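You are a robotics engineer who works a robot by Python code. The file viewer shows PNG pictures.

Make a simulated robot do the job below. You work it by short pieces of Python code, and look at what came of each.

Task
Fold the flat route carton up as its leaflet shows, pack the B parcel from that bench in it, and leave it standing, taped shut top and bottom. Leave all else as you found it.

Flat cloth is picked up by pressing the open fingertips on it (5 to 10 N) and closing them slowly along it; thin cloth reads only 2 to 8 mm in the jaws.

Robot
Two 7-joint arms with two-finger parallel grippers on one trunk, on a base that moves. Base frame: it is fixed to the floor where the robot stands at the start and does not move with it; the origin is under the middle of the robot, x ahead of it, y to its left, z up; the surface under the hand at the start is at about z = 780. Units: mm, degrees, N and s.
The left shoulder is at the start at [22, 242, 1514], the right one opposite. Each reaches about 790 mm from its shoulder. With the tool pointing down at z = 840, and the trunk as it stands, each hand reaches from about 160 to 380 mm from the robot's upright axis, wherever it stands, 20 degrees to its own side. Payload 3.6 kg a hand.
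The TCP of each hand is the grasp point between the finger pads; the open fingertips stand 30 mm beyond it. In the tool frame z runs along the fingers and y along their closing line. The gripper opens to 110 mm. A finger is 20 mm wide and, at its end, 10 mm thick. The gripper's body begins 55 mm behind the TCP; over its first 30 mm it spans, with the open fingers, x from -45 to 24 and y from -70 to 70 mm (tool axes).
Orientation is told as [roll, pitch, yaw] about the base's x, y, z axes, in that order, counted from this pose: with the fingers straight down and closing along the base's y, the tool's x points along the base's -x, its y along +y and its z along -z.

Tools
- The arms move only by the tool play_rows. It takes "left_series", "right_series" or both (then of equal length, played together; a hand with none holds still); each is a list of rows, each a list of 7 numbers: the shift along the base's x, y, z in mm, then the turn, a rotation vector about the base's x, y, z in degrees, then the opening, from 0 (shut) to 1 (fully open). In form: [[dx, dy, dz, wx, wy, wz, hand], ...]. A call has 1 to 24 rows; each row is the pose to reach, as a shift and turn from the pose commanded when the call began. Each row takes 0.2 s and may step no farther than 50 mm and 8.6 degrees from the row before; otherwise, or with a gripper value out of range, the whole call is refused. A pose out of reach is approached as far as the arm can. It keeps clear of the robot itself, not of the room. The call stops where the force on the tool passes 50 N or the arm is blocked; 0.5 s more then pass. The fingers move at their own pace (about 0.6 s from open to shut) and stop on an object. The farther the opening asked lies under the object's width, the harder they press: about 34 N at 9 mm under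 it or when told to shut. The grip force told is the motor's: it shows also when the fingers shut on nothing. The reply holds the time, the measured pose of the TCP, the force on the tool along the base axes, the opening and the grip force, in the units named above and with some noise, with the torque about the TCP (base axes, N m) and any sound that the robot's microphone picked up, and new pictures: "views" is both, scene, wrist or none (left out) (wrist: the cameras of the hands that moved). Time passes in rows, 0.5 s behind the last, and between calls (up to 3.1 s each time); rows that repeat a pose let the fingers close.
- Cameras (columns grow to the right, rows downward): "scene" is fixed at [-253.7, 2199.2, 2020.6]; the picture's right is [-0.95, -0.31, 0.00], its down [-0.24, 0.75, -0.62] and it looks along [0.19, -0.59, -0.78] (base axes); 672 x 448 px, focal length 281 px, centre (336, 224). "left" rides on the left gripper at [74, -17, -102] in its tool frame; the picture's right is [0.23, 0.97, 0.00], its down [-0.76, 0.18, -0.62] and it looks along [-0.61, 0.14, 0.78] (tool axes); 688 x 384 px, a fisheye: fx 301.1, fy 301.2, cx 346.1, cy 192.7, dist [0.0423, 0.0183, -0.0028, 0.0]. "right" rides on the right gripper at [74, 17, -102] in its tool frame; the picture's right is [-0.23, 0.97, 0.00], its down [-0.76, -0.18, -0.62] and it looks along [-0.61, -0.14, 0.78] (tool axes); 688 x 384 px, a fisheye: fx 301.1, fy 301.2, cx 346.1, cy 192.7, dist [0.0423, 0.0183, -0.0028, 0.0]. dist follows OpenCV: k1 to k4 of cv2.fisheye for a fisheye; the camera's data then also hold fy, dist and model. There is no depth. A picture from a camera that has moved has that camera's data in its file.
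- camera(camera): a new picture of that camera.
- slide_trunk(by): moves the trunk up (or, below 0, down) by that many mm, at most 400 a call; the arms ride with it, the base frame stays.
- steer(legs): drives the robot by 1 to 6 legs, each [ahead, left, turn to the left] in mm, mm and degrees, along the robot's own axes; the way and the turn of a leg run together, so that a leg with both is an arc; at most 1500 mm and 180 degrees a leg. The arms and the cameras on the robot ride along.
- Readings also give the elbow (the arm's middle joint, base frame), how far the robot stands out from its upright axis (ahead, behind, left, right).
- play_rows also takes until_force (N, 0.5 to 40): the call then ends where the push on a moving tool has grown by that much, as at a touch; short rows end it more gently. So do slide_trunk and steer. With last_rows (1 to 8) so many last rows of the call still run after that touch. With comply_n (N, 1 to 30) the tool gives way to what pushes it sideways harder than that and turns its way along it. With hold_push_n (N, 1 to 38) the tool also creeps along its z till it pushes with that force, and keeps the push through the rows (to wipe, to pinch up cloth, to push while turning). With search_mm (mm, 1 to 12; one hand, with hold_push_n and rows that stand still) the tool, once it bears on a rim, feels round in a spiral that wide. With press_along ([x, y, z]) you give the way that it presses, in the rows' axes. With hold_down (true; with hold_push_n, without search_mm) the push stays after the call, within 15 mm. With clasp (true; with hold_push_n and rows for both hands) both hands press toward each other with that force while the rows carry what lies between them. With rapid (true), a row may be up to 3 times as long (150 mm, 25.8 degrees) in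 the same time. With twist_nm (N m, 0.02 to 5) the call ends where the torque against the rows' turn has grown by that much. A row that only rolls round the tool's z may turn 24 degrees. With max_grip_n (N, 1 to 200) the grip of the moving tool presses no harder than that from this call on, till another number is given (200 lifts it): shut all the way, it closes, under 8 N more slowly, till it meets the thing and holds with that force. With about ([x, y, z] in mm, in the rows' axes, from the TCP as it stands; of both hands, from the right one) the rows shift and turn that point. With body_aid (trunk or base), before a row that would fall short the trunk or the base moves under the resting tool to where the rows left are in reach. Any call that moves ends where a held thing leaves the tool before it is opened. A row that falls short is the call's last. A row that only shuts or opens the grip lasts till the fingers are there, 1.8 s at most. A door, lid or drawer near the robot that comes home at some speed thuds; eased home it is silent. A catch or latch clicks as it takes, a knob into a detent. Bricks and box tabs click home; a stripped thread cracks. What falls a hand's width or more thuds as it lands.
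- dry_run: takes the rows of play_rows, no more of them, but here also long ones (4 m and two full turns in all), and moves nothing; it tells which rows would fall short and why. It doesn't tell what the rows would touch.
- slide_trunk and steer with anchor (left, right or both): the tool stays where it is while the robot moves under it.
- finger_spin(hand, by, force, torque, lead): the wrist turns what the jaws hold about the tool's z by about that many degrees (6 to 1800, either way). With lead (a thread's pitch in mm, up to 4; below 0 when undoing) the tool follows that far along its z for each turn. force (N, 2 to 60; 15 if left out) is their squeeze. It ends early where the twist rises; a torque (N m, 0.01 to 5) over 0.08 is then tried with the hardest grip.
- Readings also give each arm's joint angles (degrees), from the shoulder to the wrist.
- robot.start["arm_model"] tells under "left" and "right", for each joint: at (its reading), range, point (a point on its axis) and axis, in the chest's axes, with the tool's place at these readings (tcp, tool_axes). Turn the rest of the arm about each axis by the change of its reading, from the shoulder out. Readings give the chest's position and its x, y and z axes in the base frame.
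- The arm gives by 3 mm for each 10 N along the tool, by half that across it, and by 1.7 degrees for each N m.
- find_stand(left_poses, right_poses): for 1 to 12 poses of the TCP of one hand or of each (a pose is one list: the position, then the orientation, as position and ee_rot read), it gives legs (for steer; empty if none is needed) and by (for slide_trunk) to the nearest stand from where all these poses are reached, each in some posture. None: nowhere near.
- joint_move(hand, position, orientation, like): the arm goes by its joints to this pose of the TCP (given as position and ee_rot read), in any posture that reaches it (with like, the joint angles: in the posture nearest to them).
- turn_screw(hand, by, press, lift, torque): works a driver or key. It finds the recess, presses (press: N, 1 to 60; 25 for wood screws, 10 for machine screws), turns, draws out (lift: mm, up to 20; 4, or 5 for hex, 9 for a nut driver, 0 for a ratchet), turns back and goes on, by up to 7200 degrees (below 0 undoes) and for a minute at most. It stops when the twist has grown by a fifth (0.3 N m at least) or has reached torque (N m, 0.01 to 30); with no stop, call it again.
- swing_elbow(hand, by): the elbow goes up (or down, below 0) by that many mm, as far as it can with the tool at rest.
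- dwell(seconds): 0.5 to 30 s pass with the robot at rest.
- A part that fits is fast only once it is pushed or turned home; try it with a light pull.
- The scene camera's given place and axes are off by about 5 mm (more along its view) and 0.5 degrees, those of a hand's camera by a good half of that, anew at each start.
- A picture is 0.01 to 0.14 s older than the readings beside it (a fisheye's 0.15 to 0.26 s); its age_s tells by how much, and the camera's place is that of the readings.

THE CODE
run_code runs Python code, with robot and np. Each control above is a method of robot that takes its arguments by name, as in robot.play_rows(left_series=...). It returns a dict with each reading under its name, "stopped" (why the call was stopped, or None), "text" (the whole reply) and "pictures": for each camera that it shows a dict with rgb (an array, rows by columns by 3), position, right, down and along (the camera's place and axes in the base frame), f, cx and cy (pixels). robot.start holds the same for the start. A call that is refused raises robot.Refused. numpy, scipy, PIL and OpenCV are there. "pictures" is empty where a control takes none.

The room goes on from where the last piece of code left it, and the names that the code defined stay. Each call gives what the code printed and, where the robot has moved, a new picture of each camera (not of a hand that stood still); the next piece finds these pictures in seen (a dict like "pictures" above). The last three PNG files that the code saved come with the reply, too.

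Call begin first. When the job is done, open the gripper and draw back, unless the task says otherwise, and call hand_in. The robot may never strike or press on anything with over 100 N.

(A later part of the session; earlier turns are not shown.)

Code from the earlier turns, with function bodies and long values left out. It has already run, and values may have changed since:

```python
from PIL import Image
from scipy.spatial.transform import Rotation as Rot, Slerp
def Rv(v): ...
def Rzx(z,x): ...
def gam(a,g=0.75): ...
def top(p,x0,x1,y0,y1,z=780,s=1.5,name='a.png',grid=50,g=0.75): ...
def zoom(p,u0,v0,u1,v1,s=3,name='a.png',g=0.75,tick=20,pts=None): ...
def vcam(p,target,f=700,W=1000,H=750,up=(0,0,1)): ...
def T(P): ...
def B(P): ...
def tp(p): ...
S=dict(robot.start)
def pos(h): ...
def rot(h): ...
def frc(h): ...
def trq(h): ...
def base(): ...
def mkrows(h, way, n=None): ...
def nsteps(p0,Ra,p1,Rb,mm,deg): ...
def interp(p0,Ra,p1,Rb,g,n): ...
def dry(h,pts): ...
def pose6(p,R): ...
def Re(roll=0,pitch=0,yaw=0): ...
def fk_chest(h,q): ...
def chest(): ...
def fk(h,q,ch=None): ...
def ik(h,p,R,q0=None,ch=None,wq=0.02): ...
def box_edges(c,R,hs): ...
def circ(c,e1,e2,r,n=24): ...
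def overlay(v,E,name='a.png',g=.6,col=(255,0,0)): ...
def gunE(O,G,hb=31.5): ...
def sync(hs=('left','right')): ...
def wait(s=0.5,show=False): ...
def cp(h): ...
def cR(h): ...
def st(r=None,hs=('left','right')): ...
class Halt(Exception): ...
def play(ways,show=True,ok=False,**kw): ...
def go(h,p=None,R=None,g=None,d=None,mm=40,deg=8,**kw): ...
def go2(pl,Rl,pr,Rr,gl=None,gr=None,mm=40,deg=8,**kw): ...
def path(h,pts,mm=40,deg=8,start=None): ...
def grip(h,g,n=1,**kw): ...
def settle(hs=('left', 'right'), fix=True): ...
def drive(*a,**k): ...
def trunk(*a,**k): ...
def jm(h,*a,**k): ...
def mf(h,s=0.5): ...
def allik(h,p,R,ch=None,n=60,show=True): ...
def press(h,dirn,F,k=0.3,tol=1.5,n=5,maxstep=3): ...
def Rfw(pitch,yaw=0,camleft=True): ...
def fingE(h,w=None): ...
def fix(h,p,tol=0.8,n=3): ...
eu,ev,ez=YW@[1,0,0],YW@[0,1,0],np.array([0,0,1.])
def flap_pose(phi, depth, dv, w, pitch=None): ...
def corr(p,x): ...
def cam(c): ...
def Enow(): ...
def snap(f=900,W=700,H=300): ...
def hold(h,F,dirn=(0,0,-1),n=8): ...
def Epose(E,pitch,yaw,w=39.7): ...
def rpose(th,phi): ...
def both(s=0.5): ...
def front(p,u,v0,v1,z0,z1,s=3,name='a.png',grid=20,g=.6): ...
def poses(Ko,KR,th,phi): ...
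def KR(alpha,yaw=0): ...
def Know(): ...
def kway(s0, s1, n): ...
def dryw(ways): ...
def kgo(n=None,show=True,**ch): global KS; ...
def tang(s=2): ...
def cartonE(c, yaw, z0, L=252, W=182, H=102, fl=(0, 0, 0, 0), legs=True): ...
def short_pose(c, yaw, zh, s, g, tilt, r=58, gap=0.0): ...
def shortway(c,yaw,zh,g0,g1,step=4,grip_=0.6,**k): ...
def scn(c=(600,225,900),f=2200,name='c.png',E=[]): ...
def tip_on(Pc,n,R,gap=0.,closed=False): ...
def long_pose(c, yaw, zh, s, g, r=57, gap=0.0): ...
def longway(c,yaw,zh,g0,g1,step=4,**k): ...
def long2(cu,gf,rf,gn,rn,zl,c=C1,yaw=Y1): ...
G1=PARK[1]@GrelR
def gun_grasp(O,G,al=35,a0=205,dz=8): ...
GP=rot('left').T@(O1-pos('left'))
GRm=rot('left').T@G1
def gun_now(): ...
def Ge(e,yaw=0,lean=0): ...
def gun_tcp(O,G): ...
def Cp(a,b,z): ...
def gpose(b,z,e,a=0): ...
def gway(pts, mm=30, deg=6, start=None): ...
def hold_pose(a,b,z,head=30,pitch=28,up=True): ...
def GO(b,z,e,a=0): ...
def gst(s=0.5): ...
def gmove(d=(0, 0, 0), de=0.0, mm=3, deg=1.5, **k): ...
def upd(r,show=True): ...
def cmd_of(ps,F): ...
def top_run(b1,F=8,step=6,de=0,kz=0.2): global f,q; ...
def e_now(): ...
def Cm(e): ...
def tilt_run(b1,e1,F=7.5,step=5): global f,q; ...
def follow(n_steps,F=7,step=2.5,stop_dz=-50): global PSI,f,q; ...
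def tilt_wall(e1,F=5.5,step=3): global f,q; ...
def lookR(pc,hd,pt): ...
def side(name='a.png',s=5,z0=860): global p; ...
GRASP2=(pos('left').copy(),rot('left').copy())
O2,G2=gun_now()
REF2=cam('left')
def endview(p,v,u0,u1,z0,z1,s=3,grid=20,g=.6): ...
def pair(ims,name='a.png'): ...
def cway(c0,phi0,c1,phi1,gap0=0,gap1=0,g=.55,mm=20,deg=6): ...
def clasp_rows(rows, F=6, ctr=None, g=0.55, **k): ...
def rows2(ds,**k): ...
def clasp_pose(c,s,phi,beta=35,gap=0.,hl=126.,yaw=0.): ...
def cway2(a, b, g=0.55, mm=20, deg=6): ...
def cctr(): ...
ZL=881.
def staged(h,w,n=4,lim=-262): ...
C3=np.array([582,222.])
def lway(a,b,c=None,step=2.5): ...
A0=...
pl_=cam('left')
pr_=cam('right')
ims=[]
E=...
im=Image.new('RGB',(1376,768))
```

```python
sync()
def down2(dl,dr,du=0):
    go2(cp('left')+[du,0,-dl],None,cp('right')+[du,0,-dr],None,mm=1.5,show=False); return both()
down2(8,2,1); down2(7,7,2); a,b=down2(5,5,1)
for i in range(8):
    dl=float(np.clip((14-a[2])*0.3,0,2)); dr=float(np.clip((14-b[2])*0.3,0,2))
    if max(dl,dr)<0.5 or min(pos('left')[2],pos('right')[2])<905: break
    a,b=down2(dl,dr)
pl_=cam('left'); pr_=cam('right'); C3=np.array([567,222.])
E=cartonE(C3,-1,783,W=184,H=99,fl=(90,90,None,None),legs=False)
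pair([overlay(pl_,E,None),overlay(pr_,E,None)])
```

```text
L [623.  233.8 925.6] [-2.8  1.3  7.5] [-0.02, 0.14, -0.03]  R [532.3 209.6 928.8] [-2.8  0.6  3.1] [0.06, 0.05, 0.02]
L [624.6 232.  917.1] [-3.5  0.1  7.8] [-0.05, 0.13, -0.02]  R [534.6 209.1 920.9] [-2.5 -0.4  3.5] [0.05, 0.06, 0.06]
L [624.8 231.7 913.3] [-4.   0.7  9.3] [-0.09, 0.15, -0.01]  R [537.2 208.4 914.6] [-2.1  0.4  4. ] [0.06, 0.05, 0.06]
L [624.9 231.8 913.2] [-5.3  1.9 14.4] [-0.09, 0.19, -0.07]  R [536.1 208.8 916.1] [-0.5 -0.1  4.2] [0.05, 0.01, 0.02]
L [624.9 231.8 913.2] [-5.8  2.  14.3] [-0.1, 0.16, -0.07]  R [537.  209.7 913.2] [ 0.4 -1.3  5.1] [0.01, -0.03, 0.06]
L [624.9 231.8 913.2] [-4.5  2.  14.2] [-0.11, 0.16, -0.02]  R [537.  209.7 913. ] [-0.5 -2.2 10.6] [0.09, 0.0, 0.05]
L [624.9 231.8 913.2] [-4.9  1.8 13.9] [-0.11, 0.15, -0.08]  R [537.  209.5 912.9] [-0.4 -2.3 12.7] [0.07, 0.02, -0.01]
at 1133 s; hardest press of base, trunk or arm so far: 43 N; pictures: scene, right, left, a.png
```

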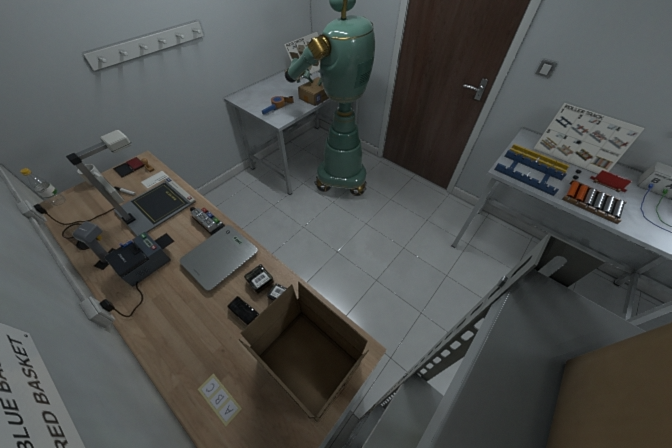

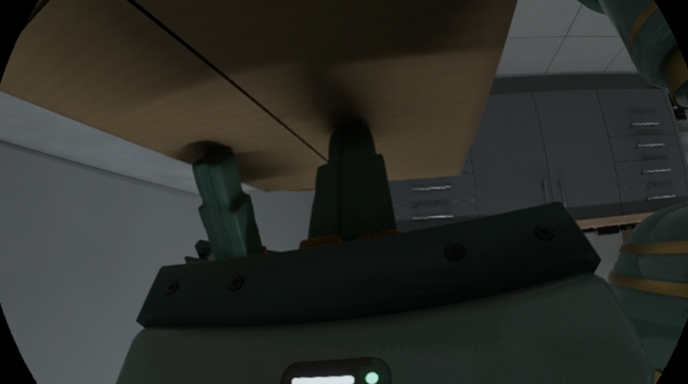

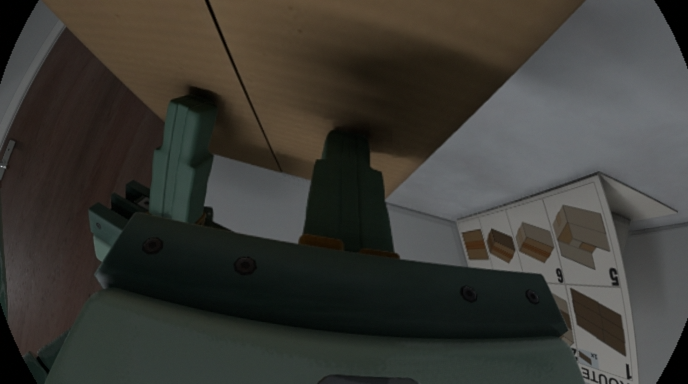

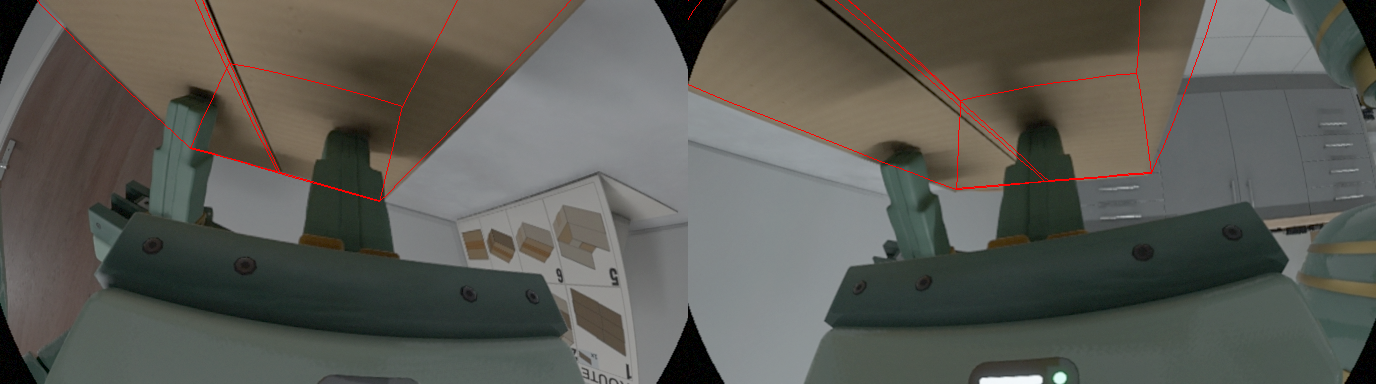

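```python
wait(3); sync()
go2(cp('left')+[0,0,22],None,cp('right')+[0,0,22],None,mm=3,show=False); both()
go2(cp('left')+[5,60,70],None,cp('right')+[10,-60,70],None,mm=15,show=False)
go2(cp('left')+[30,130,30],None,cp('right')+[40,-50,20],None,mm=25,show=False)
drive(110,295,-8,anchor='both'); base()
ZT=886.; C1=np.array([570,222.]); Y1=0.
Rh=hold_pose(0,0,ZT,head=0,pitch=28)[1]
print(Rot.from_matrix(cR('right').T@Rh).as_rotvec(degrees=True))
pP=tip_on(np.array([570-92,222,858.]),np.array([-1.,0,0]),Rh,gap=15); print(pP)
w=path('right',[((520,130,1030),Rh,1.0),((430,200,960),Rh),(pP,Rh),(pP+[37,0,0],Rh)],mm=25,deg=7); dryw({'right':w})
```

```text
L [627.5 232.3 931.3] [-0.1 -0.1  0.1] [0.02, -0.01, 0.03]  R [538.4 208.8 928.7] [-1.   0.2  0.6] [0.01, -0.01, 0.03]
L [ 666.3  426.  1029.8] z [-0.16, -0.63, -0.76] y [0.99, -0.11, -0.12] F [ 0.2 -0.5  0.3] M [0.02, -0.04, -0.03] w 0.0 g 26.4
R [ 593.8  100.5 1017.3] z [0.16, 0.62, -0.77] y [-0.99, 0.11, -0.12] F [-0.   0.1 -0.3] M [-0.04, 0.01, -0.03] w 0.2 g 26.5
base [110.2 297.7] head -7.3 chest [ 133.   295.8 1320.4] travel [-434.0, 329.0]
left q [61.1, 36.8, -58.5, 66.8, 130.4, -94.9, -39.0] elbow [ 434.2  665.6 1190.1]
right q [50.1, 37.1, -52.5, 87.5, 109.0, -80.3, -37.9] elbow [ 300.9 -143.3 1152. ]
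base [110.2 297.7] head -7.3 chest [ 132.9  295.8 1320.4] travel [-434.0, 329.0]
left q [61.1, 36.8, -58.5, 66.8, 130.4, -94.9, -39.0] elbow [ 434.2  668.3 1191.8]
right q [50.1, 37.1, -52.5, 87.5, 109.0, -80.3, -37.9] elbow [ 300.9 -143.3 1152. ]
[  14.8   68.8 -104. ]
[432.8 222.  867.9]
right hand would fall short: row 19 (row 19: the arm would meet the robot's body; short by 11.0 mm and 0.0 degrees; another posture of the arm reaches the last pose; with body_aid the robot looks for a place from which the rows are in reach)
at 1146 s; hardest press of base, trunk or arm so far: 43 N; pictures: scene, right, left
```

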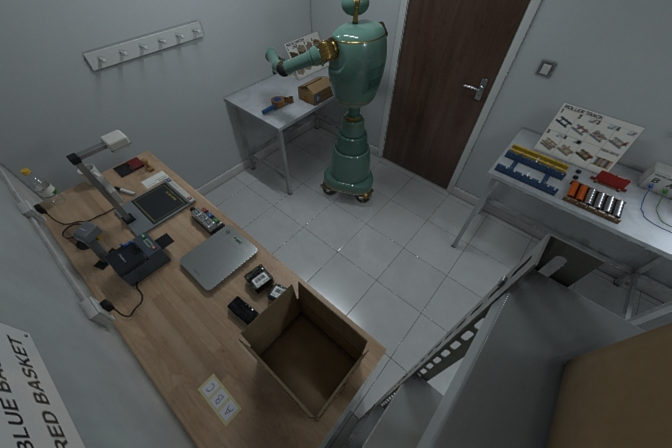

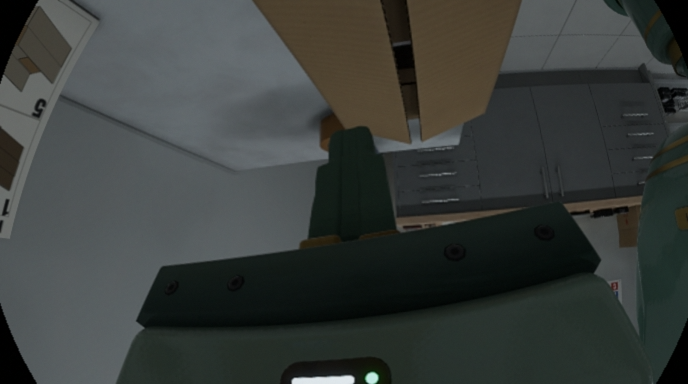

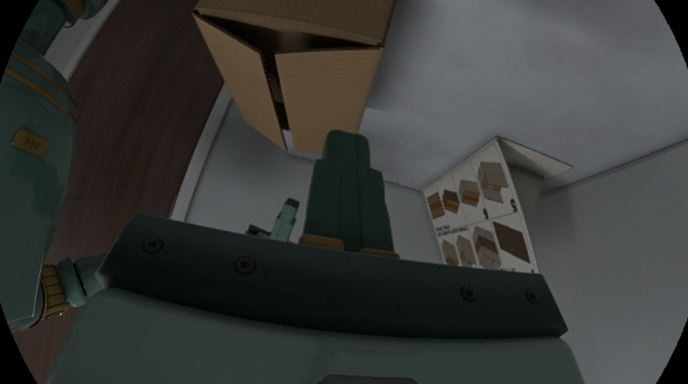

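```python
pP,RP=long_pose(C1,0,881,-1,0,r=-18,gap=14); print(pP)
w=path('right',[(pP+[10,-70,110],RP),(pP+[0,-20,30],RP),(pP,RP)],mm=20,deg=6)
if dryw({'right':w}):
    play({'right':w}); settle('right')
    r=go('right',d=(36,0,0),mm=3,until_force=7); print(mf('right'),pos('right'))
    go('right',d=(-12,0,0),mm=5,show=False); go('right',d=(0,-30,110),mm=20)
base()
```

```text
[449.7 209.3 878.6]
every row is in reach
R [449.3 209.2 879.1] z [0.29, 0.61, -0.74] y [-0.96, 0.18, -0.23] F [-1.  -0.5  0.3] M [-0.04, -0.01, -0.01] w 0.2 g 26.2
err {'right': array([-0.2, -0.1,  0.7])}
R [486.1 209.1 879.3] z [0.29, 0.61, -0.74] y [-0.96, 0.19, -0.22] F [-0.4  0.   0.8] M [-0.01, 0.01, 0.0] w 0.2 g 26.6
[-1.2 -0.4  0.8] [486.1 209.1 879.2]
R [477.7 179.4 989.3] z [0.29, 0.6, -0.74] y [-0.96, 0.19, -0.23] F [ 0.1 -0.3 -0.1] M [-0.02, -0.01, 0.0] w 0.2 g 26.7
  off right [4.  0.1 0.7] mm 0.2 deg
base [110.2 297.7] head -7.3 chest [ 132.7  295.7 1320.8] travel [-434.0, 329.0]
left q [61.1, 36.8, -58.5, 66.7, 130.4, -94.9, -39.1] elbow [ 432.6  671.6 1191.8]
right q [31.6, 41.6, -54.9, 119.2, 74.3, -66.8, -14.7] elbow [ 227.1 -153.8 1109.5]
at 1157 s; hardest press of base, trunk or arm so far: 43 N; pictures: scene, right
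```

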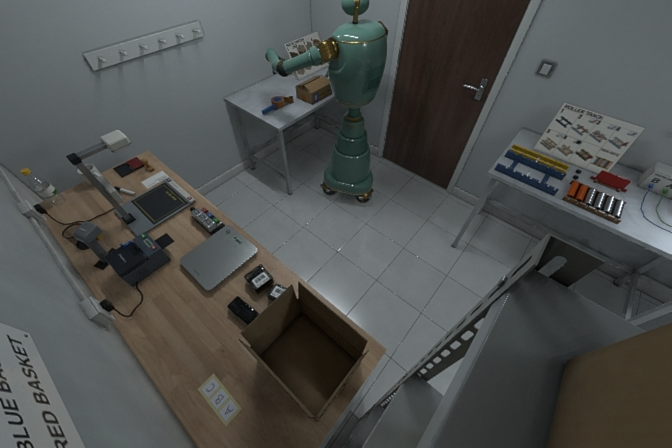

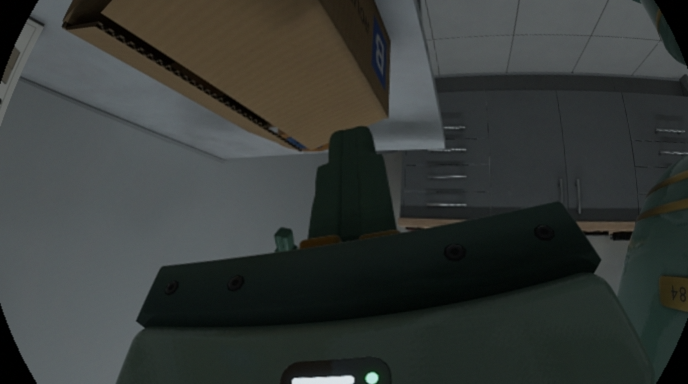

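```python
Rh=hold_pose(0,0,ZT,head=-5,pitch=28)[1]
w=path('right',[((540,100,1060),None,1.0),((560,70,1080),Rh,1.0)],mm=30,deg=7)
if dryw({'right':w}): play({'right':w})
drive(200,400,-5); base()
pg2,Rg2=GRASP2
pre=pg2-Rg2[:,2]*70+[0,0,90]
go('left',pre+[0,-30,40],Rzx(Rg2[:,2],-Rg2[:,0]),g=0.5)
qq,e=ik('left',cp('left'),cR('left')@Rv([0,0,20])); sg=1 if qq[6]>S['left_joint angles'][6] else -1
w=[(cp('left'),cR('left')@Rv([0,0,sg*a]),0.5) for a in np.linspace(0,180,13)[1:]]
if dryw({'left':w}): play({'left':w})
go('left',pre,Rg2); settle('left'); base()
p=cam('left'); overlay(p,gunE(O2,G2),'a.png')
```

```text
every row is in reach
R [ 560.9   69.7 1082.3] z [0.88, -0.08, -0.47] y [-0.09, -1.0, 0.0] F [ 0.2 -0.5 -0.7] M [0.03, -0.01, 0.04] w 110.0 g 0.0
L [ 749.5  550.9 1030.9] z [-0.13, -0.63, -0.77] y [0.99, -0.07, -0.11] F [ 0.9 -0.5 -0.1] M [0.02, -0.0, -0.03] w 0.0 g 26.3
R [ 657.6  189.  1082.1] z [0.88, -0.04, -0.47] y [-0.05, -1.0, -0.0] F [-0.4  0.1 -0.4] M [-0.02, 0.01, 0.02] w 110.0 g 0.0
base [201.4 403.8] head -5.4 chest [ 220.2  398.3 1320.4] travel [-433.0, 330.0]
left q [61.1, 36.9, -58.5, 66.8, 130.4, -94.9, -39.0] elbow [ 509.5  783.7 1192. ]
right q [54.9, 47.7, -79.7, 129.1, 25.6, -93.9, -69.2] elbow [ 384.3  -72.2 1180.3]
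base [201.3 403.7] head -5.4 chest [ 221.9  398.8 1320.6] travel [-433.0, 330.0]
left q [61.1, 36.9, -58.5, 66.8, 130.4, -94.9, -38.9] elbow [ 509.5  783.7 1192. ]
right q [54.9, 47.7, -79.7, 129.1, 25.6, -93.9, -69.2] elbow [ 384.3  -72.2 1180.3]
L [ 693.5  642.3 1001.8] z [0.0, -0.58, -0.81] y [1.0, -0.0, 0.01] F [ 0.2 -0.9  0.1] M [-0.01, -0.01, 0.03] w 54.6 g 0.0
every row is in reach
L [693.6 643.1 999. ] z [-0.0, -0.58, -0.82] y [-1.0, -0.0, 0.0] F [-0.2  0.6  0.1] M [0.01, -0.01, -0.02] w 54.6 g 0.2
L [691.6 672.3 958.8] z [0.0, -0.58, -0.81] y [-1.0, 0.0, -0.0] F [ 0.2 -0.9  0.4] M [0.04, -0.02, 0.01] w 54.6 g 0.0
err {'left': array([-1.7, -0.1, -1.7])}
base [201.2 403.6] head -5.4 chest [ 221.1  398.4 1322.7] travel [-433.0, 330.0]
left q [60.2, 58.9, -79.6, 79.3, 132.8, -68.2, 117.7] elbow [ 439.1  875.  1224. ]
right q [54.8, 47.7, -79.9, 128.8, 25.3, -93.6, -69.2] elbow [ 383.6  -70.2 1183. ]
at 1171 s; hardest press of base, trunk or arm so far: 43 N; pictures: scene, right, left, a.png
```

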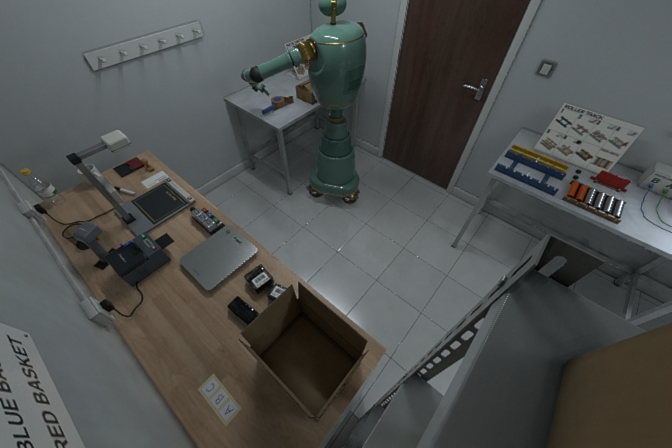

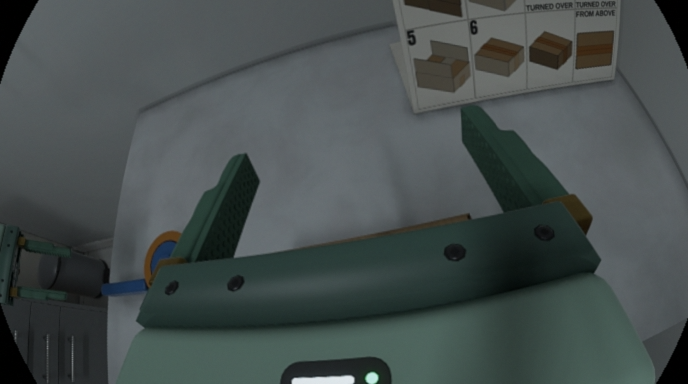

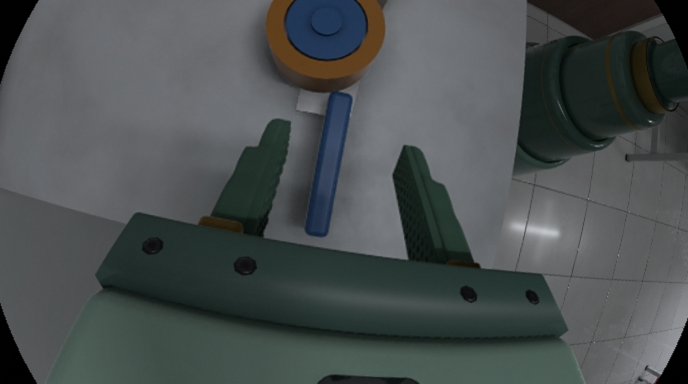

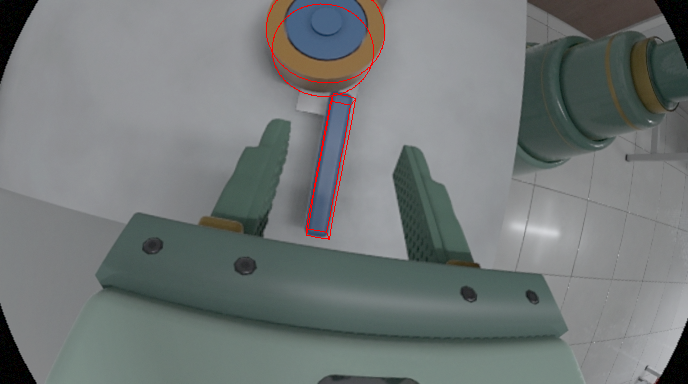

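```python
go('left',pg2-Rg2[:,2]*70,Rg2,mm=20); fix('left',pg2-Rg2[:,2]*70)
r=go('left',pg2-Rg2[:,2]*8,mm=6,until_force=5); fix('left',pg2,n=2)
p=cam('left')
grip('left',0.0,n=4); wait(); print(pos('left'),mf('left'))
Rn=rot('left'); GPn=Rn.T@(O2-pos('left')); GRn=Rn.T@G2; print(GP,GPn,np.degrees(Rot.from_matrix(GRn@GRm.T).magnitude()))
go('left',d=(0,0,60),mm=10); print(mf('left'),trq('left'))
p2_=cam('left'); pair([zoom(REF2,200,0,500,260,s=1.5,name=None),zoom(p,200,0,500,260,s=1.5,name=None),zoom(p2_,200,0,500,260,s=1.5,name=None)])
```

```text
L [692.7 670.4 870.6] z [-0.0, -0.58, -0.81] y [-1.0, 0.01, -0.0] F [-0.1 -0.1 -0.7] M [0.02, -0.04, -0.03] w 54.6 g 0.0
left at [691.2 672.7 870.8]
L [693.5 635.8 820.5] z [-0.0, -0.58, -0.82] y [-1.0, 0.01, 0.0] F [ 0.3 -0.4  0. ] M [0.04, -0.02, -0.03] w 54.6 g 0.2
left at [692.4 632.1 812.5]
L [694.  632.3 812.8] z [-0.0, -0.58, -0.82] y [-1.0, 0.01, -0.0] F [ 0.9 -1.1 -0.1] M [-0.02, 0.0, 0.09] w 22.0 g 33.9
[694.  632.3 812.8] [ 0.5  0.3 -0.2]
[162.1  31.7 121.9] [163.   32.1 121.5] 0.22360677504512683
L [693.1 632.9 873.3] z [-0.01, -0.58, -0.82] y [-1.0, 0.01, 0.0] F [-0.8  0.3 -4. ] M [0.3, 0.08, -0.01] w 22.0 g 33.6
[ 0.2  0.  -4. ] [0.3 0.1 0. ]
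at 1185 s; hardest press of base, trunk or arm so far: 43 N; pictures: scene, left, a.png
```

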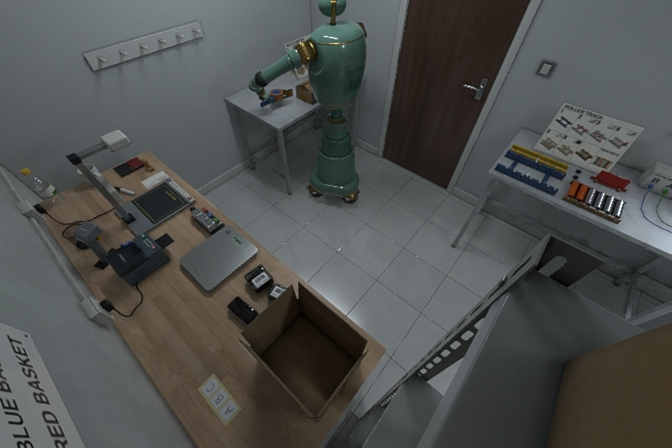

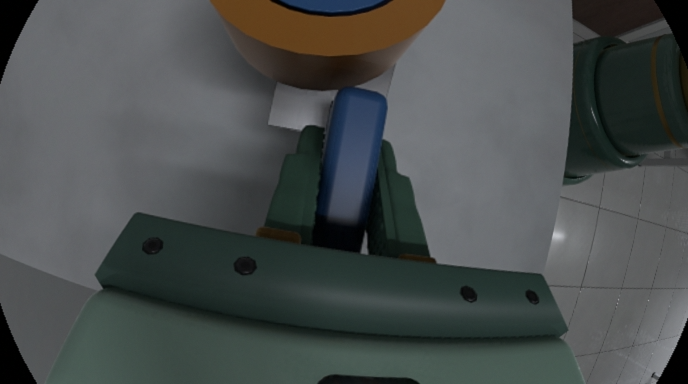

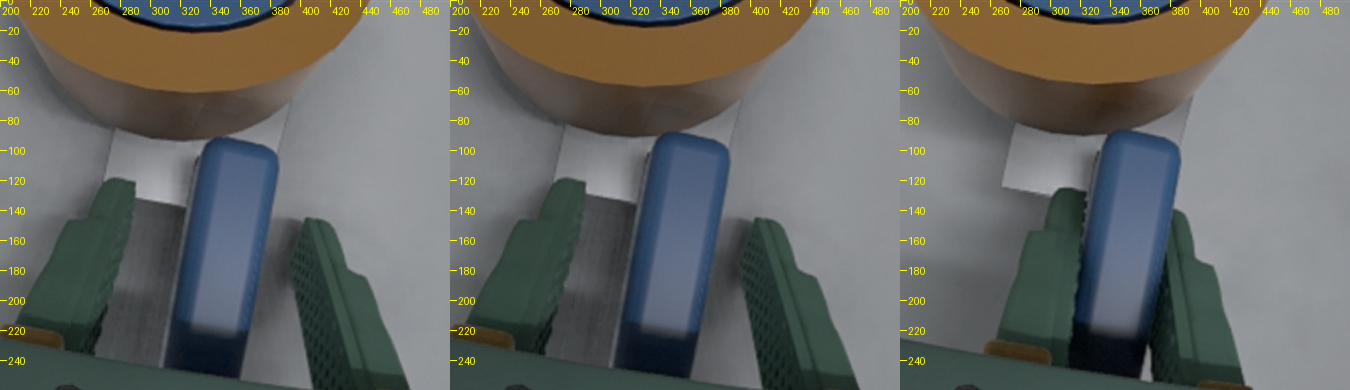

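```python
GP,GRm=GPn,GRn
trunk(50)
play(gway([((640,450,950),G1)]))
go('right',d=(0,60,-30),show=False)
drive(111,298,-19.5,anchor='left'); base(); st()
W=gway([((640,450,950),Ge(0,0)),((620,450,950),Ge(10,0)),((590,450,950),Ge(45,0))])
if dryw(W): play(W)
base()
```

```text
L [693.5 632.8 922.7] z [0.0, -0.58, -0.82] y [-1.0, 0.01, -0.01] F [ 0.   0.2 -4.2] M [0.37, 0.14, 0.01] w 22.0 g 33.7
R [ 659.1  191.4 1132. ] z [0.88, -0.04, -0.47] y [-0.05, -1.0, -0.0] F [ 0.6 -0.1 -0.2] M [-0.04, -0.03, 0.01] w 110.0 g 0.0
base [201.2 403.6] head -5.4 chest [ 215.5  400.1 1369.1] travel [-483.0, 280.0]
left q [42.8, 44.3, -61.7, 65.9, 119.8, -69.7, 114.6] elbow [ 438.3  822.1 1196.8]
right q [42.6, 44.8, -66.2, 127.7, 24.0, -92.2, -79.5] elbow [ 358.1  -56.2 1196.6]
L [676.  651.  956.2] z [-0.01, -0.57, -0.82] y [-1.0, 0.01, 0.0] F [-0.5 -1.6 -4. ] M [0.37, 0.08, -0.01] w 22.0 g 33.8
  off left [ 2.7 -2.   0.9] mm 0.2 deg
L [679.3 650.7 956.8] z [-0.01, -0.57, -0.82] y [-1.0, 0.01, 0.0] F [-0.5  0.5 -5.1] M [0.35, 0.1, 0.02] w 22.0 g 34.3
R [ 515.2   38.  1103.1] z [0.85, -0.26, -0.47] y [-0.3, -0.96, -0.0] F [ 0.5 -0.3  0.5] M [-0.01, -0.0, -0.03] w 110.0 g 0.0
base [111.7 295.5] head -19.5 chest [ 123.4  292.5 1369.3] travel [-483.0, 280.0]
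left q [37.3, 60.1, -50.5, 44.8, 141.7, -85.4, 97.6] elbow [ 419.2  715.7 1238.2]
right q [40.2, 33.1, -69.8, 121.6, 18.3, -97.7, -77.0] elbow [ 180.9 -139.7 1159.3]
base [111.8 295.6] head -19.5 chest [ 123.2  292.4 1369.3] travel [-483.0, 280.0]
left q [37.3, 60.1, -50.5, 44.8, 141.7, -85.4, 97.7] elbow [ 419.2  715.7 1238.2]
right q [40.2, 33.1, -69.8, 121.6, 18.3, -97.7, -77.0] elbow [ 180.9 -139.7 1159.3]
L [679.1 650.6 957. ] z [-0.01, -0.57, -0.82] y [-1.0, 0.01, -0.0] F [-0.4 -0.2 -2.9] M [0.34, 0.11, 0.0] w 22.0 g 34.1
R [ 515.1   38.  1103.1] z [0.85, -0.26, -0.47] y [-0.3, -0.96, -0.0] F [ 0.6 -0.5  0.2] M [0.02, -0.0, 0.01] w 110.0 g 0.0
every row is in reach
L [ 584.1  568.9 1116.7] z [0.82, -0.41, -0.4] y [0.0, 0.7, -0.71] F [ 0.3  0.5 -3.8] M [0.29, 0.05, 0.02] w 22.0 g 33.6
base [111.8 295.6] head -19.5 chest [ 123.2  293.3 1367.9] travel [-483.0, 280.0]
left q [-35.8, 31.9, 32.0, 131.2, 64.9, -42.7, 51.5] elbow [ 154.9  729.  1148.8]
right q [40.2, 33.0, -69.7, 121.7, 18.4, -97.8, -77.0] elbow [ 180.9 -139.7 1159.3]
at 1198 s; hardest press of base, trunk or arm so far: 43 N; pictures: scene, right, left
```

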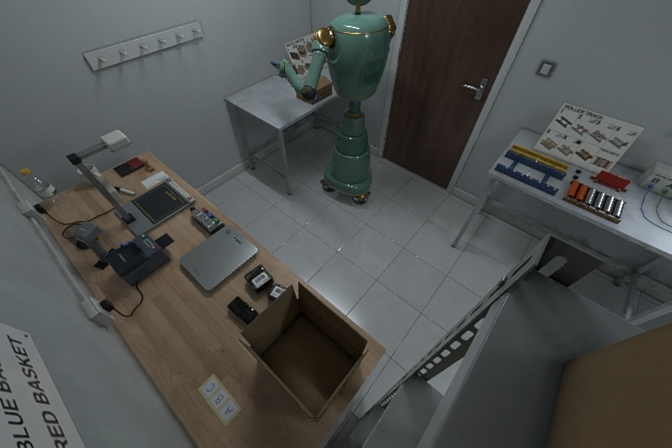

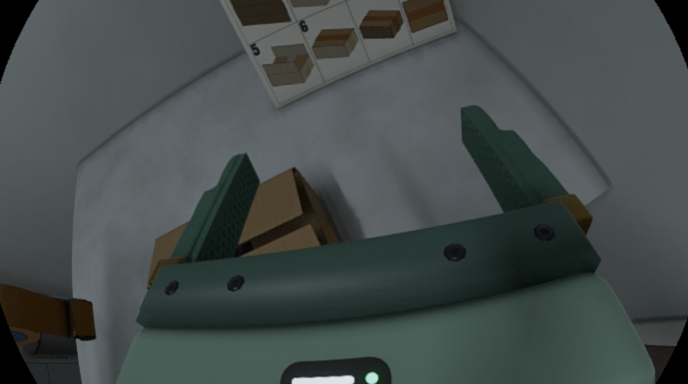

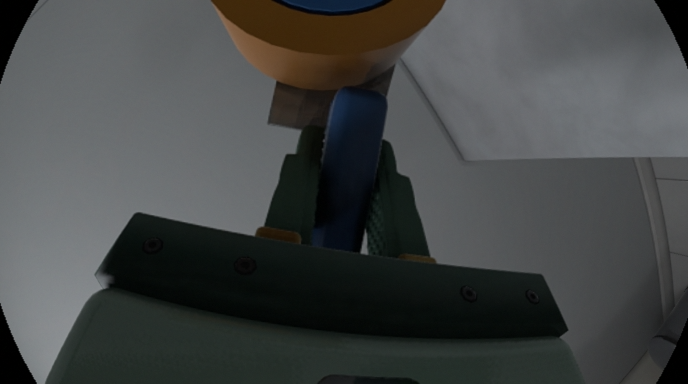

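```python
Rh=hold_pose(0,0,ZT,head=8,pitch=28)[1]
w=path('right',[((500,205,985),Rh)],mm=25)
if dryw({'right':w}): play({'right':w}); wait()
pr_=cam('right'); C1=np.array([592,222.])
im1=top(pr_,460,720,60,390,z=884,s=2.6,name=None,grid=20,g=.6)
im2=overlay(vcam(pr_,(592,222,886),f=450,W=700,H=676),cartonE(C1,0,783,W=184,H=101,fl=(70,70,None,None),legs=False),None)
pair([im1,im2]); base()
```

```text
every row is in reach
R [499.  206.2 983.6] z [0.87, 0.12, -0.47] y [0.14, -0.99, 0.0] F [-1.2 -0.5  0.1] M [-0.0, 0.01, -0.03] w 110.0 g 0.2
base [111.8 295.6] head -19.5 chest [ 123.3  293.4 1367.9] travel [-483.0, 280.0]
left q [-35.8, 31.9, 32.0, 131.1, 65.1, -42.6, 51.3] elbow [ 152.4  726.  1151.3]
right q [38.7, 19.1, -90.7, 103.2, -4.1, -71.7, -80.7] elbow [ 208.1  -72.3 1124.1]
at 1201 s; hardest press of base, trunk or arm so far: 43 N; pictures: scene, right, a.png
```

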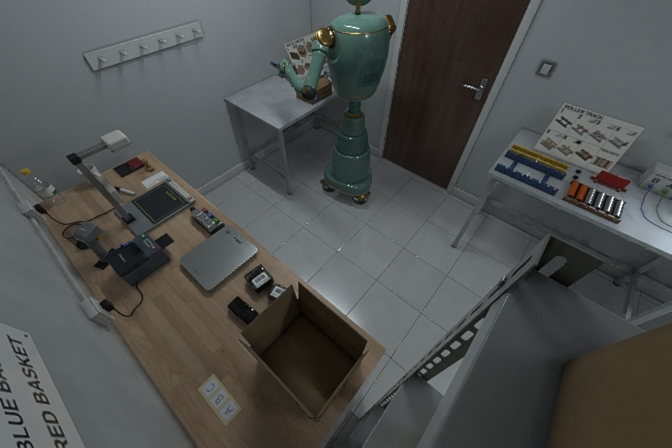

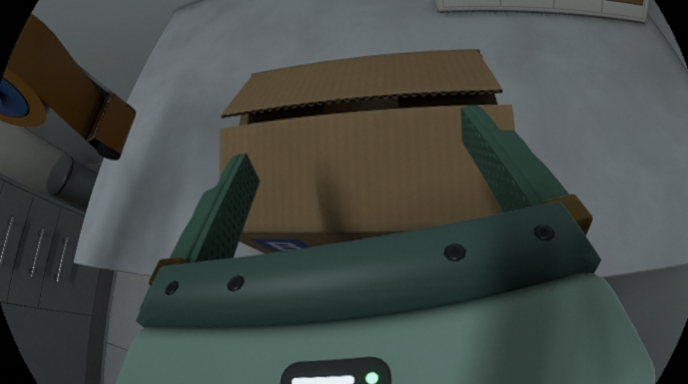

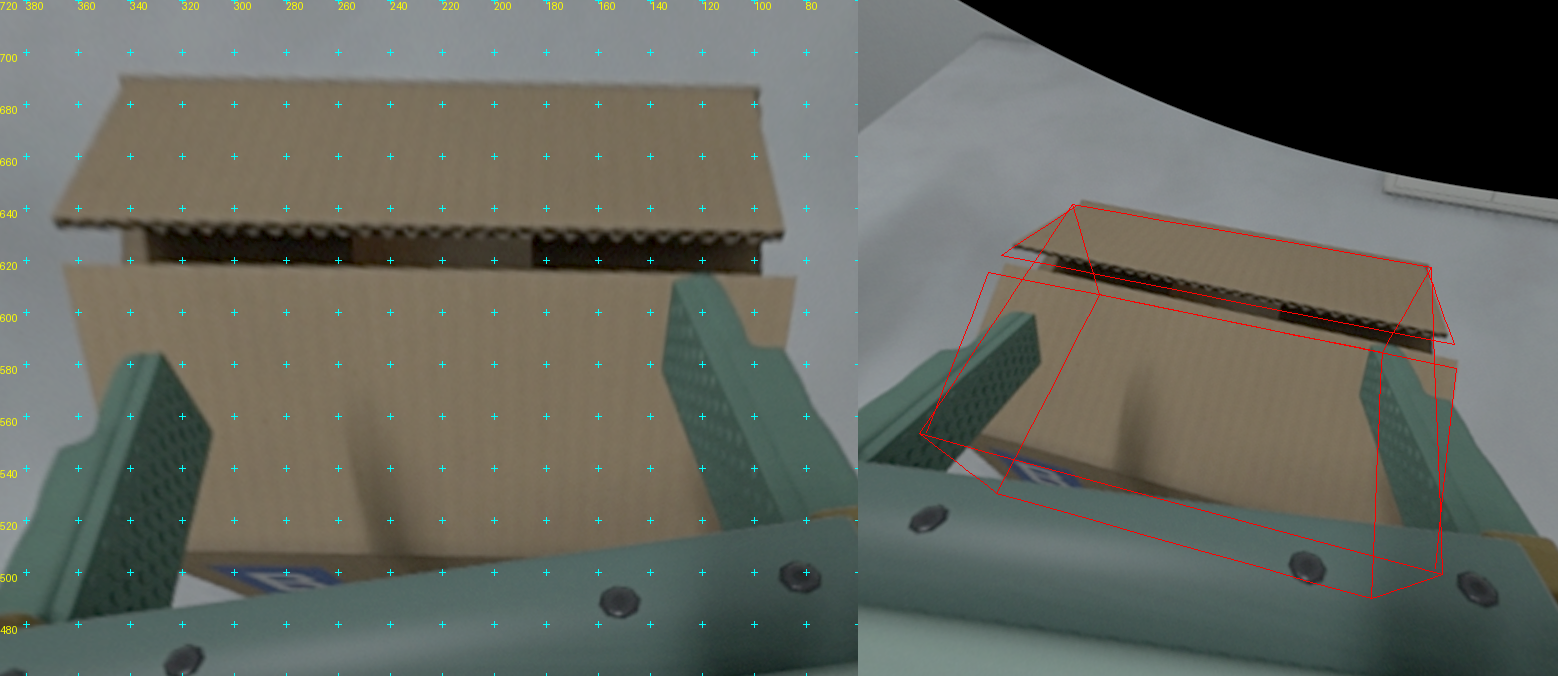

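```python
C1=np.array([597.5,222.]); Y1=-1.; ea=Rv([0,0,Y1])@[1.,0,0]; eb=Rv([0,0,Y1])@[0,1.,0]
ph,Rh=hold_pose(0,50,ZT)
w=path('right',[(ph+[0,0,50],Rh)],mm=20)
if dryw({'right':w}):
    play({'right':w}); fix('right',ph+[0,0,42])
    r=go('right',d=(0,0,-36),mm=3,until_force=12); print(mf('right'),pos('right'),ph)
    press('right',(0,0,-1),15,n=7); hold('right',17); print(mf('right'),pos('right'))
pr_=cam('right'); top(pr_,480,720,70,380,z=886,s=3,name='a.png',grid=20,g=.6); base()
```

```text
every row is in reach
R [583.8 263.9 958.8] z [0.77, 0.43, -0.47] y [0.49, -0.87, 0.0] F [-0.4  0.6  0.5] M [0.04, -0.02, 0.0] w 110.0 g 0.0
right at [581.8 263.3 950.7]
R [582.2 262.2 915.5] z [0.77, 0.43, -0.47] y [0.49, -0.87, 0.0] F [-0.8  0.   5.2] M [0.03, -0.08, 0.04] w 110.0 g 0.0
[ 0.2 -0.3  4.1] [582.2 262.2 915.5] [582.2 263.  907.9]
press 13.8 [582.  263.3 906. ]
R [582.  263.7 905.9] z [0.78, 0.43, -0.45] y [0.49, -0.87, 0.0] F [ 1.2  1.  16.5] M [0.26, -0.27, 0.0] w 110.0 g 0.0
  off right [1.1 1.1 5.8] mm 1.2 deg
[ 0.5 -0.1 16.8] [582.  263.7 905.9]
base [111.8 295.6] head -19.5 chest [ 121.2  292.6 1370.3] travel [-483.0, 280.0]
left q [-35.8, 31.9, 32.0, 131.1, 65.1, -42.6, 51.3] elbow [ 152.4  726.  1151.3]
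right q [43.5, 3.4, -93.9, 62.3, -27.6, -23.0, -84.2] elbow [ 261.4   -0.9 1133.9]
at 1218 s; hardest press of base, trunk or arm so far: 43 N; pictures: scene, right, a.png
```

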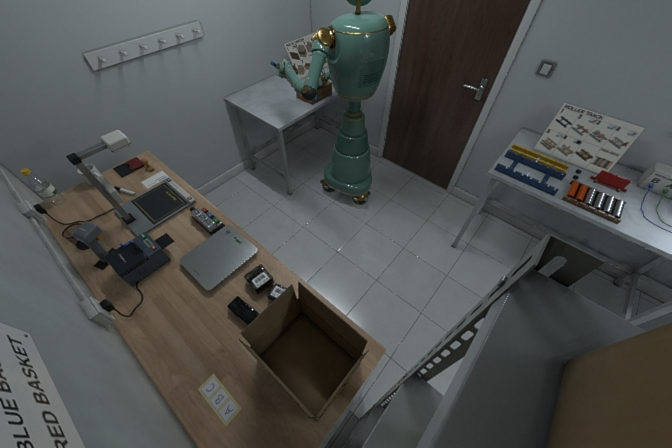

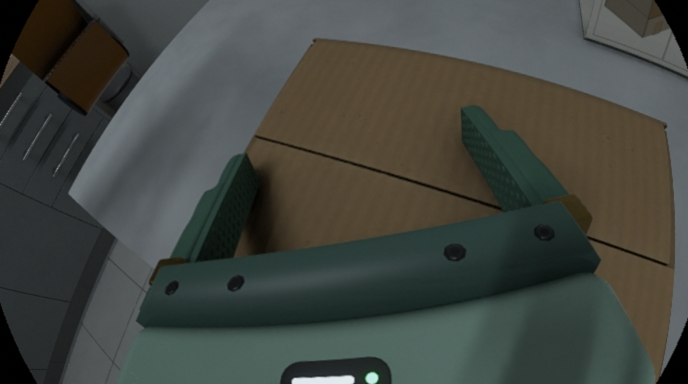

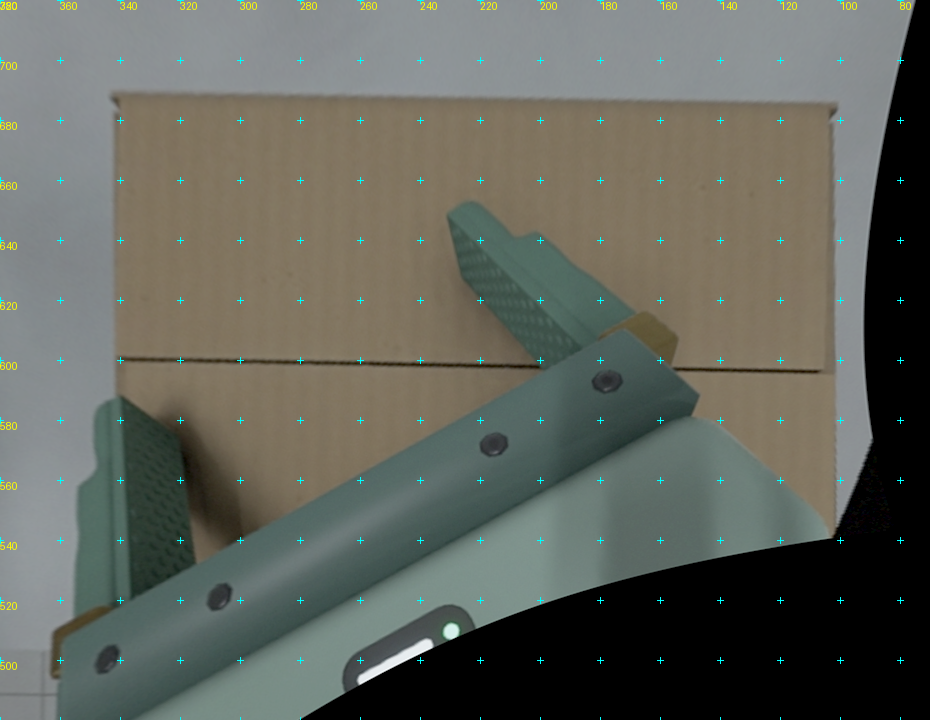

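```python
C1=np.array([599,222.]); ZT=882.5
W=gway([GO(200,ZT+100,55,a=30),GO(60,ZT+105,80,a=30),GO(-165,ZT+90,88,a=15),GO(-162,ZT+20,88),GO(-160,ZT-52,88)])
if dryw(W):
    W1=gway([GO(200,ZT+100,55,a=30),GO(60,ZT+105,80,a=30),GO(-165,ZT+90,88,a=15)]); play(W1); base()
    play(gway([GO(-162,ZT+20,88),GO(-160,ZT-52,88)],mm=12)); q,f=gst()
base(); scn(c=(600,150,950),f=2600)
```

```text
every row is in reach
L [ 603.4   35.5 1177.5] z [0.82, -0.05, -0.57] y [0.02, 1.0, -0.05] F [-0.   0.3 -4. ] M [0.07, 0.01, -0.03] w 22.0 g 34.5
  off left [-1.1  3.7  0.8] mm 0.7 deg
base [111.8 295.6] head -19.5 chest [ 122.8  293.1 1370.5] travel [-483.0, 280.0]
left q [52.0, -20.1, -53.2, 68.8, 16.0, -115.5, 107.6] elbow [ 395.9  313.6 1199.8]
right q [43.3, 3.2, -93.6, 61.7, -28.4, -22.5, -83.9] elbow [ 259.3   -1.  1133.9]
L [ 586.9   36.1 1034.4] z [0.82, -0.04, -0.57] y [0.02, 1.0, -0.04] F [ 0.1  0.1 -4.5] M [0.09, 0.02, -0.01] w 22.0 g 33.3
roller a,b,dz [  -2.3 -161.5  -52.4] e 87.8 F [ 0.1 -0.1  0.1] M [0.14, 0.01, 0.0] w 22.0 | R [582.7 263.1 906.7] [-0.3 -0.1 16.3] 
base [111.8 295.6] head -19.5 chest [ 120.9  292.1 1371.6] travel [-483.0, 280.0]
left q [45.9, -18.3, -66.4, 53.8, 7.9, -96.9, 116.5] elbow [ 376.3  325.8 1171.6]
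right q [43.2, 3.1, -93.4, 61.4, -28.8, -22.3, -83.9] elbow [ 258.8    0.3 1136. ]
at 1227 s; hardest press of base, trunk or arm so far: 43 N; pictures: scene, left, c.png
```

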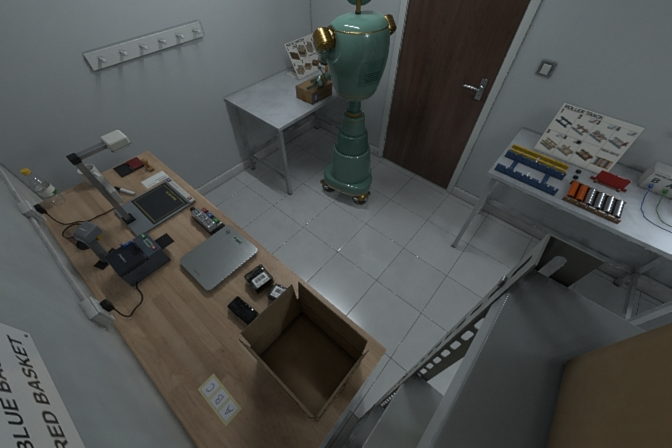

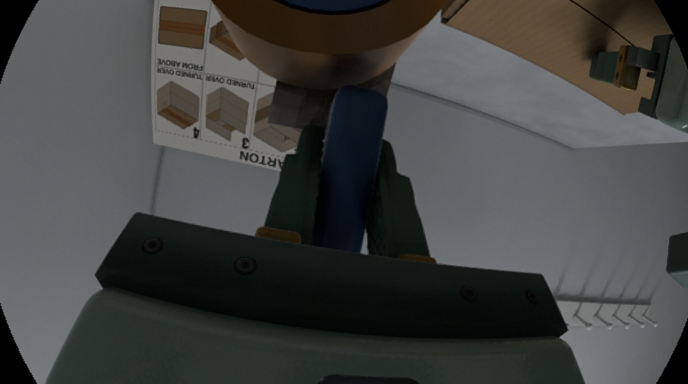

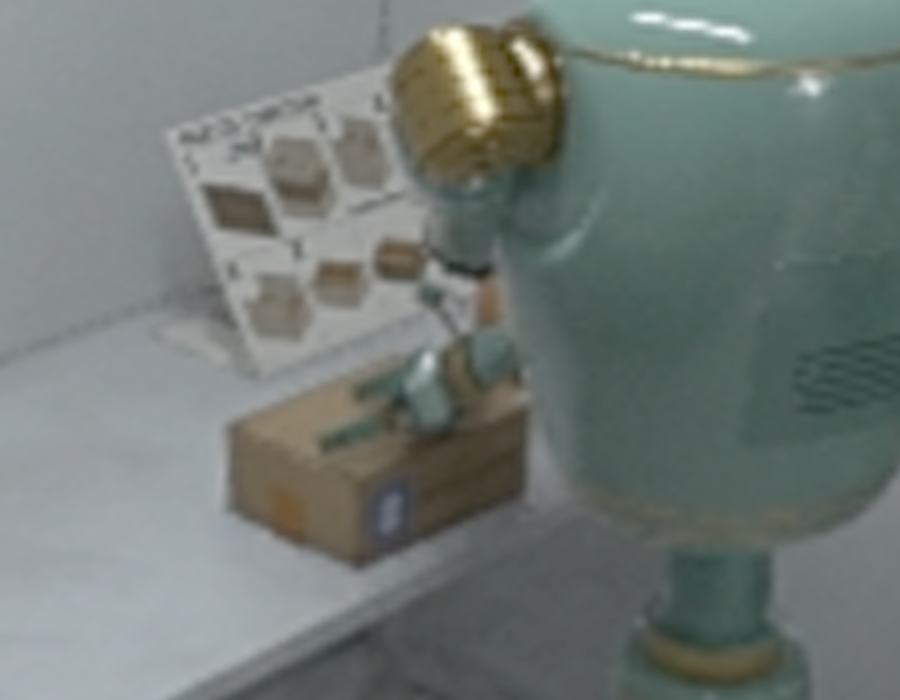

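```python
gmove(eb*13-ea*q[0]*0.8,mm=3); q,f=gst()
for i in range(14):
    if f[1]<-0.9: break
    gmove(eb*1.6-ea*np.clip(q[0]*0.4,-1,1),mm=2); q,f=gst()
BC=q[1]+f[1]*1.35; print('contact b',BC)
for i in range(5):
    if -f[1]>5.0: break
    gmove(eb*np.clip((5.5+f[1])*1.1,0.5,3),mm=2); q,f=gst()
while q[2]-ZT<-3:
    s=min(9,ZT-q[2]-0.5)
    gmove(ez*s+eb*np.clip((5.5+f[1])*0.9,-2,2)-ea*np.clip(q[0]*0.4,-1,1),mm=3); q,f=gst()
    if np.linalg.norm(f)>12: print('high'); break
```

```text
roller a,b,dz [  -0.5 -147.8  -52.4] e 88.0 F [ 0.2  0.3 -0.1] M [0.13, 0.02, 0.01] w 22.0 | R [582.7 263.1 906.7] [-0.2 -0.2 16.8] 
roller a,b,dz [   0.2 -144.3  -52.5] e 88.0 F [0.  0.  0.2] M [0.11, 0.0, 0.0] w 22.0 | R [582.7 263.1 906.7] [-0.3  0.  17. ] 
roller a,b,dz [   0.8 -144.4  -52.4] e 88.0 F [-0.2  0.1  0.4] M [0.12, 0.02, 0.0] w 22.0 | R [582.7 263.1 906.7] [-0.   0.  16.3] 
roller a,b,dz [  -1.1 -144.3  -52.7] e 88.0 F [ 0.2 -0.1  0.2] M [0.11, 0.01, 0.03] w 22.0 | R [582.7 263.1 906.7] [-0.1  0.  17.1] 
roller a,b,dz [   0.8 -141.7  -52.8] e 87.6 F [-0.4 -1.1 -0.1] M [-0.14, 0.06, 0.01] w 22.0 | R [582.7 263.1 906.7] [ 0.3  0.4 17. ] 
contact b -143.20916751010475
roller a,b,dz [   0.2 -141.5  -52.4] e 87.3 F [ 0.5 -2.6 -0. ] M [-0.42, 0.0, 0.03] w 22.0 | R [582.7 263.  906.7] [ 0.3  0.2 17.1] 
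roller a,b,dz [  -0.3 -141.4  -51.6] e 86.8 F [-0.1 -3.8  0.4] M [-0.67, -0.07, 0.05] w 22.0 | R [582.6 262.9 906.7] [ 0.1  0.4 16.3] 
   heard: rip
roller a,b,dz [   0.3 -141.6  -51.9] e 86.4 F [ 0.4 -4.7 -0.4] M [-0.84, 0.02, 0.07] w 22.0 | R [582.6 262.8 906.7] [ 0.2 -0.2 16.9] 
roller a,b,dz [   0.5 -141.1  -51.1] e 86.2 F [-0.3 -4.8  0.1] M [-0.94, 0.03, 0.1] w 22.0 | R [582.6 262.8 906.7] [-0.1  0.2 16.8] 
roller a,b,dz [   1.1 -140.4  -53.4] e 86.1 F [ 0.1 -5.6 -0.2] M [-1.04, 0.03, 0.1] w 22.0 | R [582.6 262.7 906.7] [ 0.   0.3 16.3] 
   heard: snap, rip
roller a,b,dz [   0.1 -141.9  -44. ] e 86.2 F [ 0.4 -5.1 -0.2] M [-0.95, -0.01, 0.04] w 22.0 | R [582.  262.6 907.5] [ 0.   0.  16.5] 
   heard: rip
roller a,b,dz [   0.6 -141.1  -35. ] e 86.0 F [-0.4 -5.5 -0.4] M [-1.04, 0.02, 0.05] w 22.0 | R [582.  262.6 907.5] [-0.3 -0.3 16.9] 
roller a,b,dz [   0.5 -140.   -25.1] e 86.2 F [ 0.  -5.5 -0.4] M [-0.97, -0.01, 0.04] w 22.0 | R [582.  262.6 907.5] [ 0.1  0.4 16.7] 
   heard: rip
roller a,b,dz [  -0.5 -140.4  -16. ] e 86.1 F [-0.1 -5.4 -0.3] M [-1.03, -0.02, 0.04] w 22.0 | R [582.  262.6 907.5] [-0.1  0.2 17.1] 
roller a,b,dz [   1.2 -141.    -8.6] e 86.1 F [-0.3 -5.7 -0.3] M [-1.07, 0.05, 0.08] w 22.0 | R [582.  262.6 907.5] [ 0.1  0.3 16. ] 
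roller a,b,dz [  -1.3 -140.1    0.3] e 86.2 F [ 0.3 -5.3  0.6] M [-0.93, 0.02, 0.03] w 22.0 | R [582.  262.6 907.5] [ 0.3  0.2 16.3]
at 1248 s; hardest press of base, trunk or arm so far: 43 N; pictures: scene, left
```

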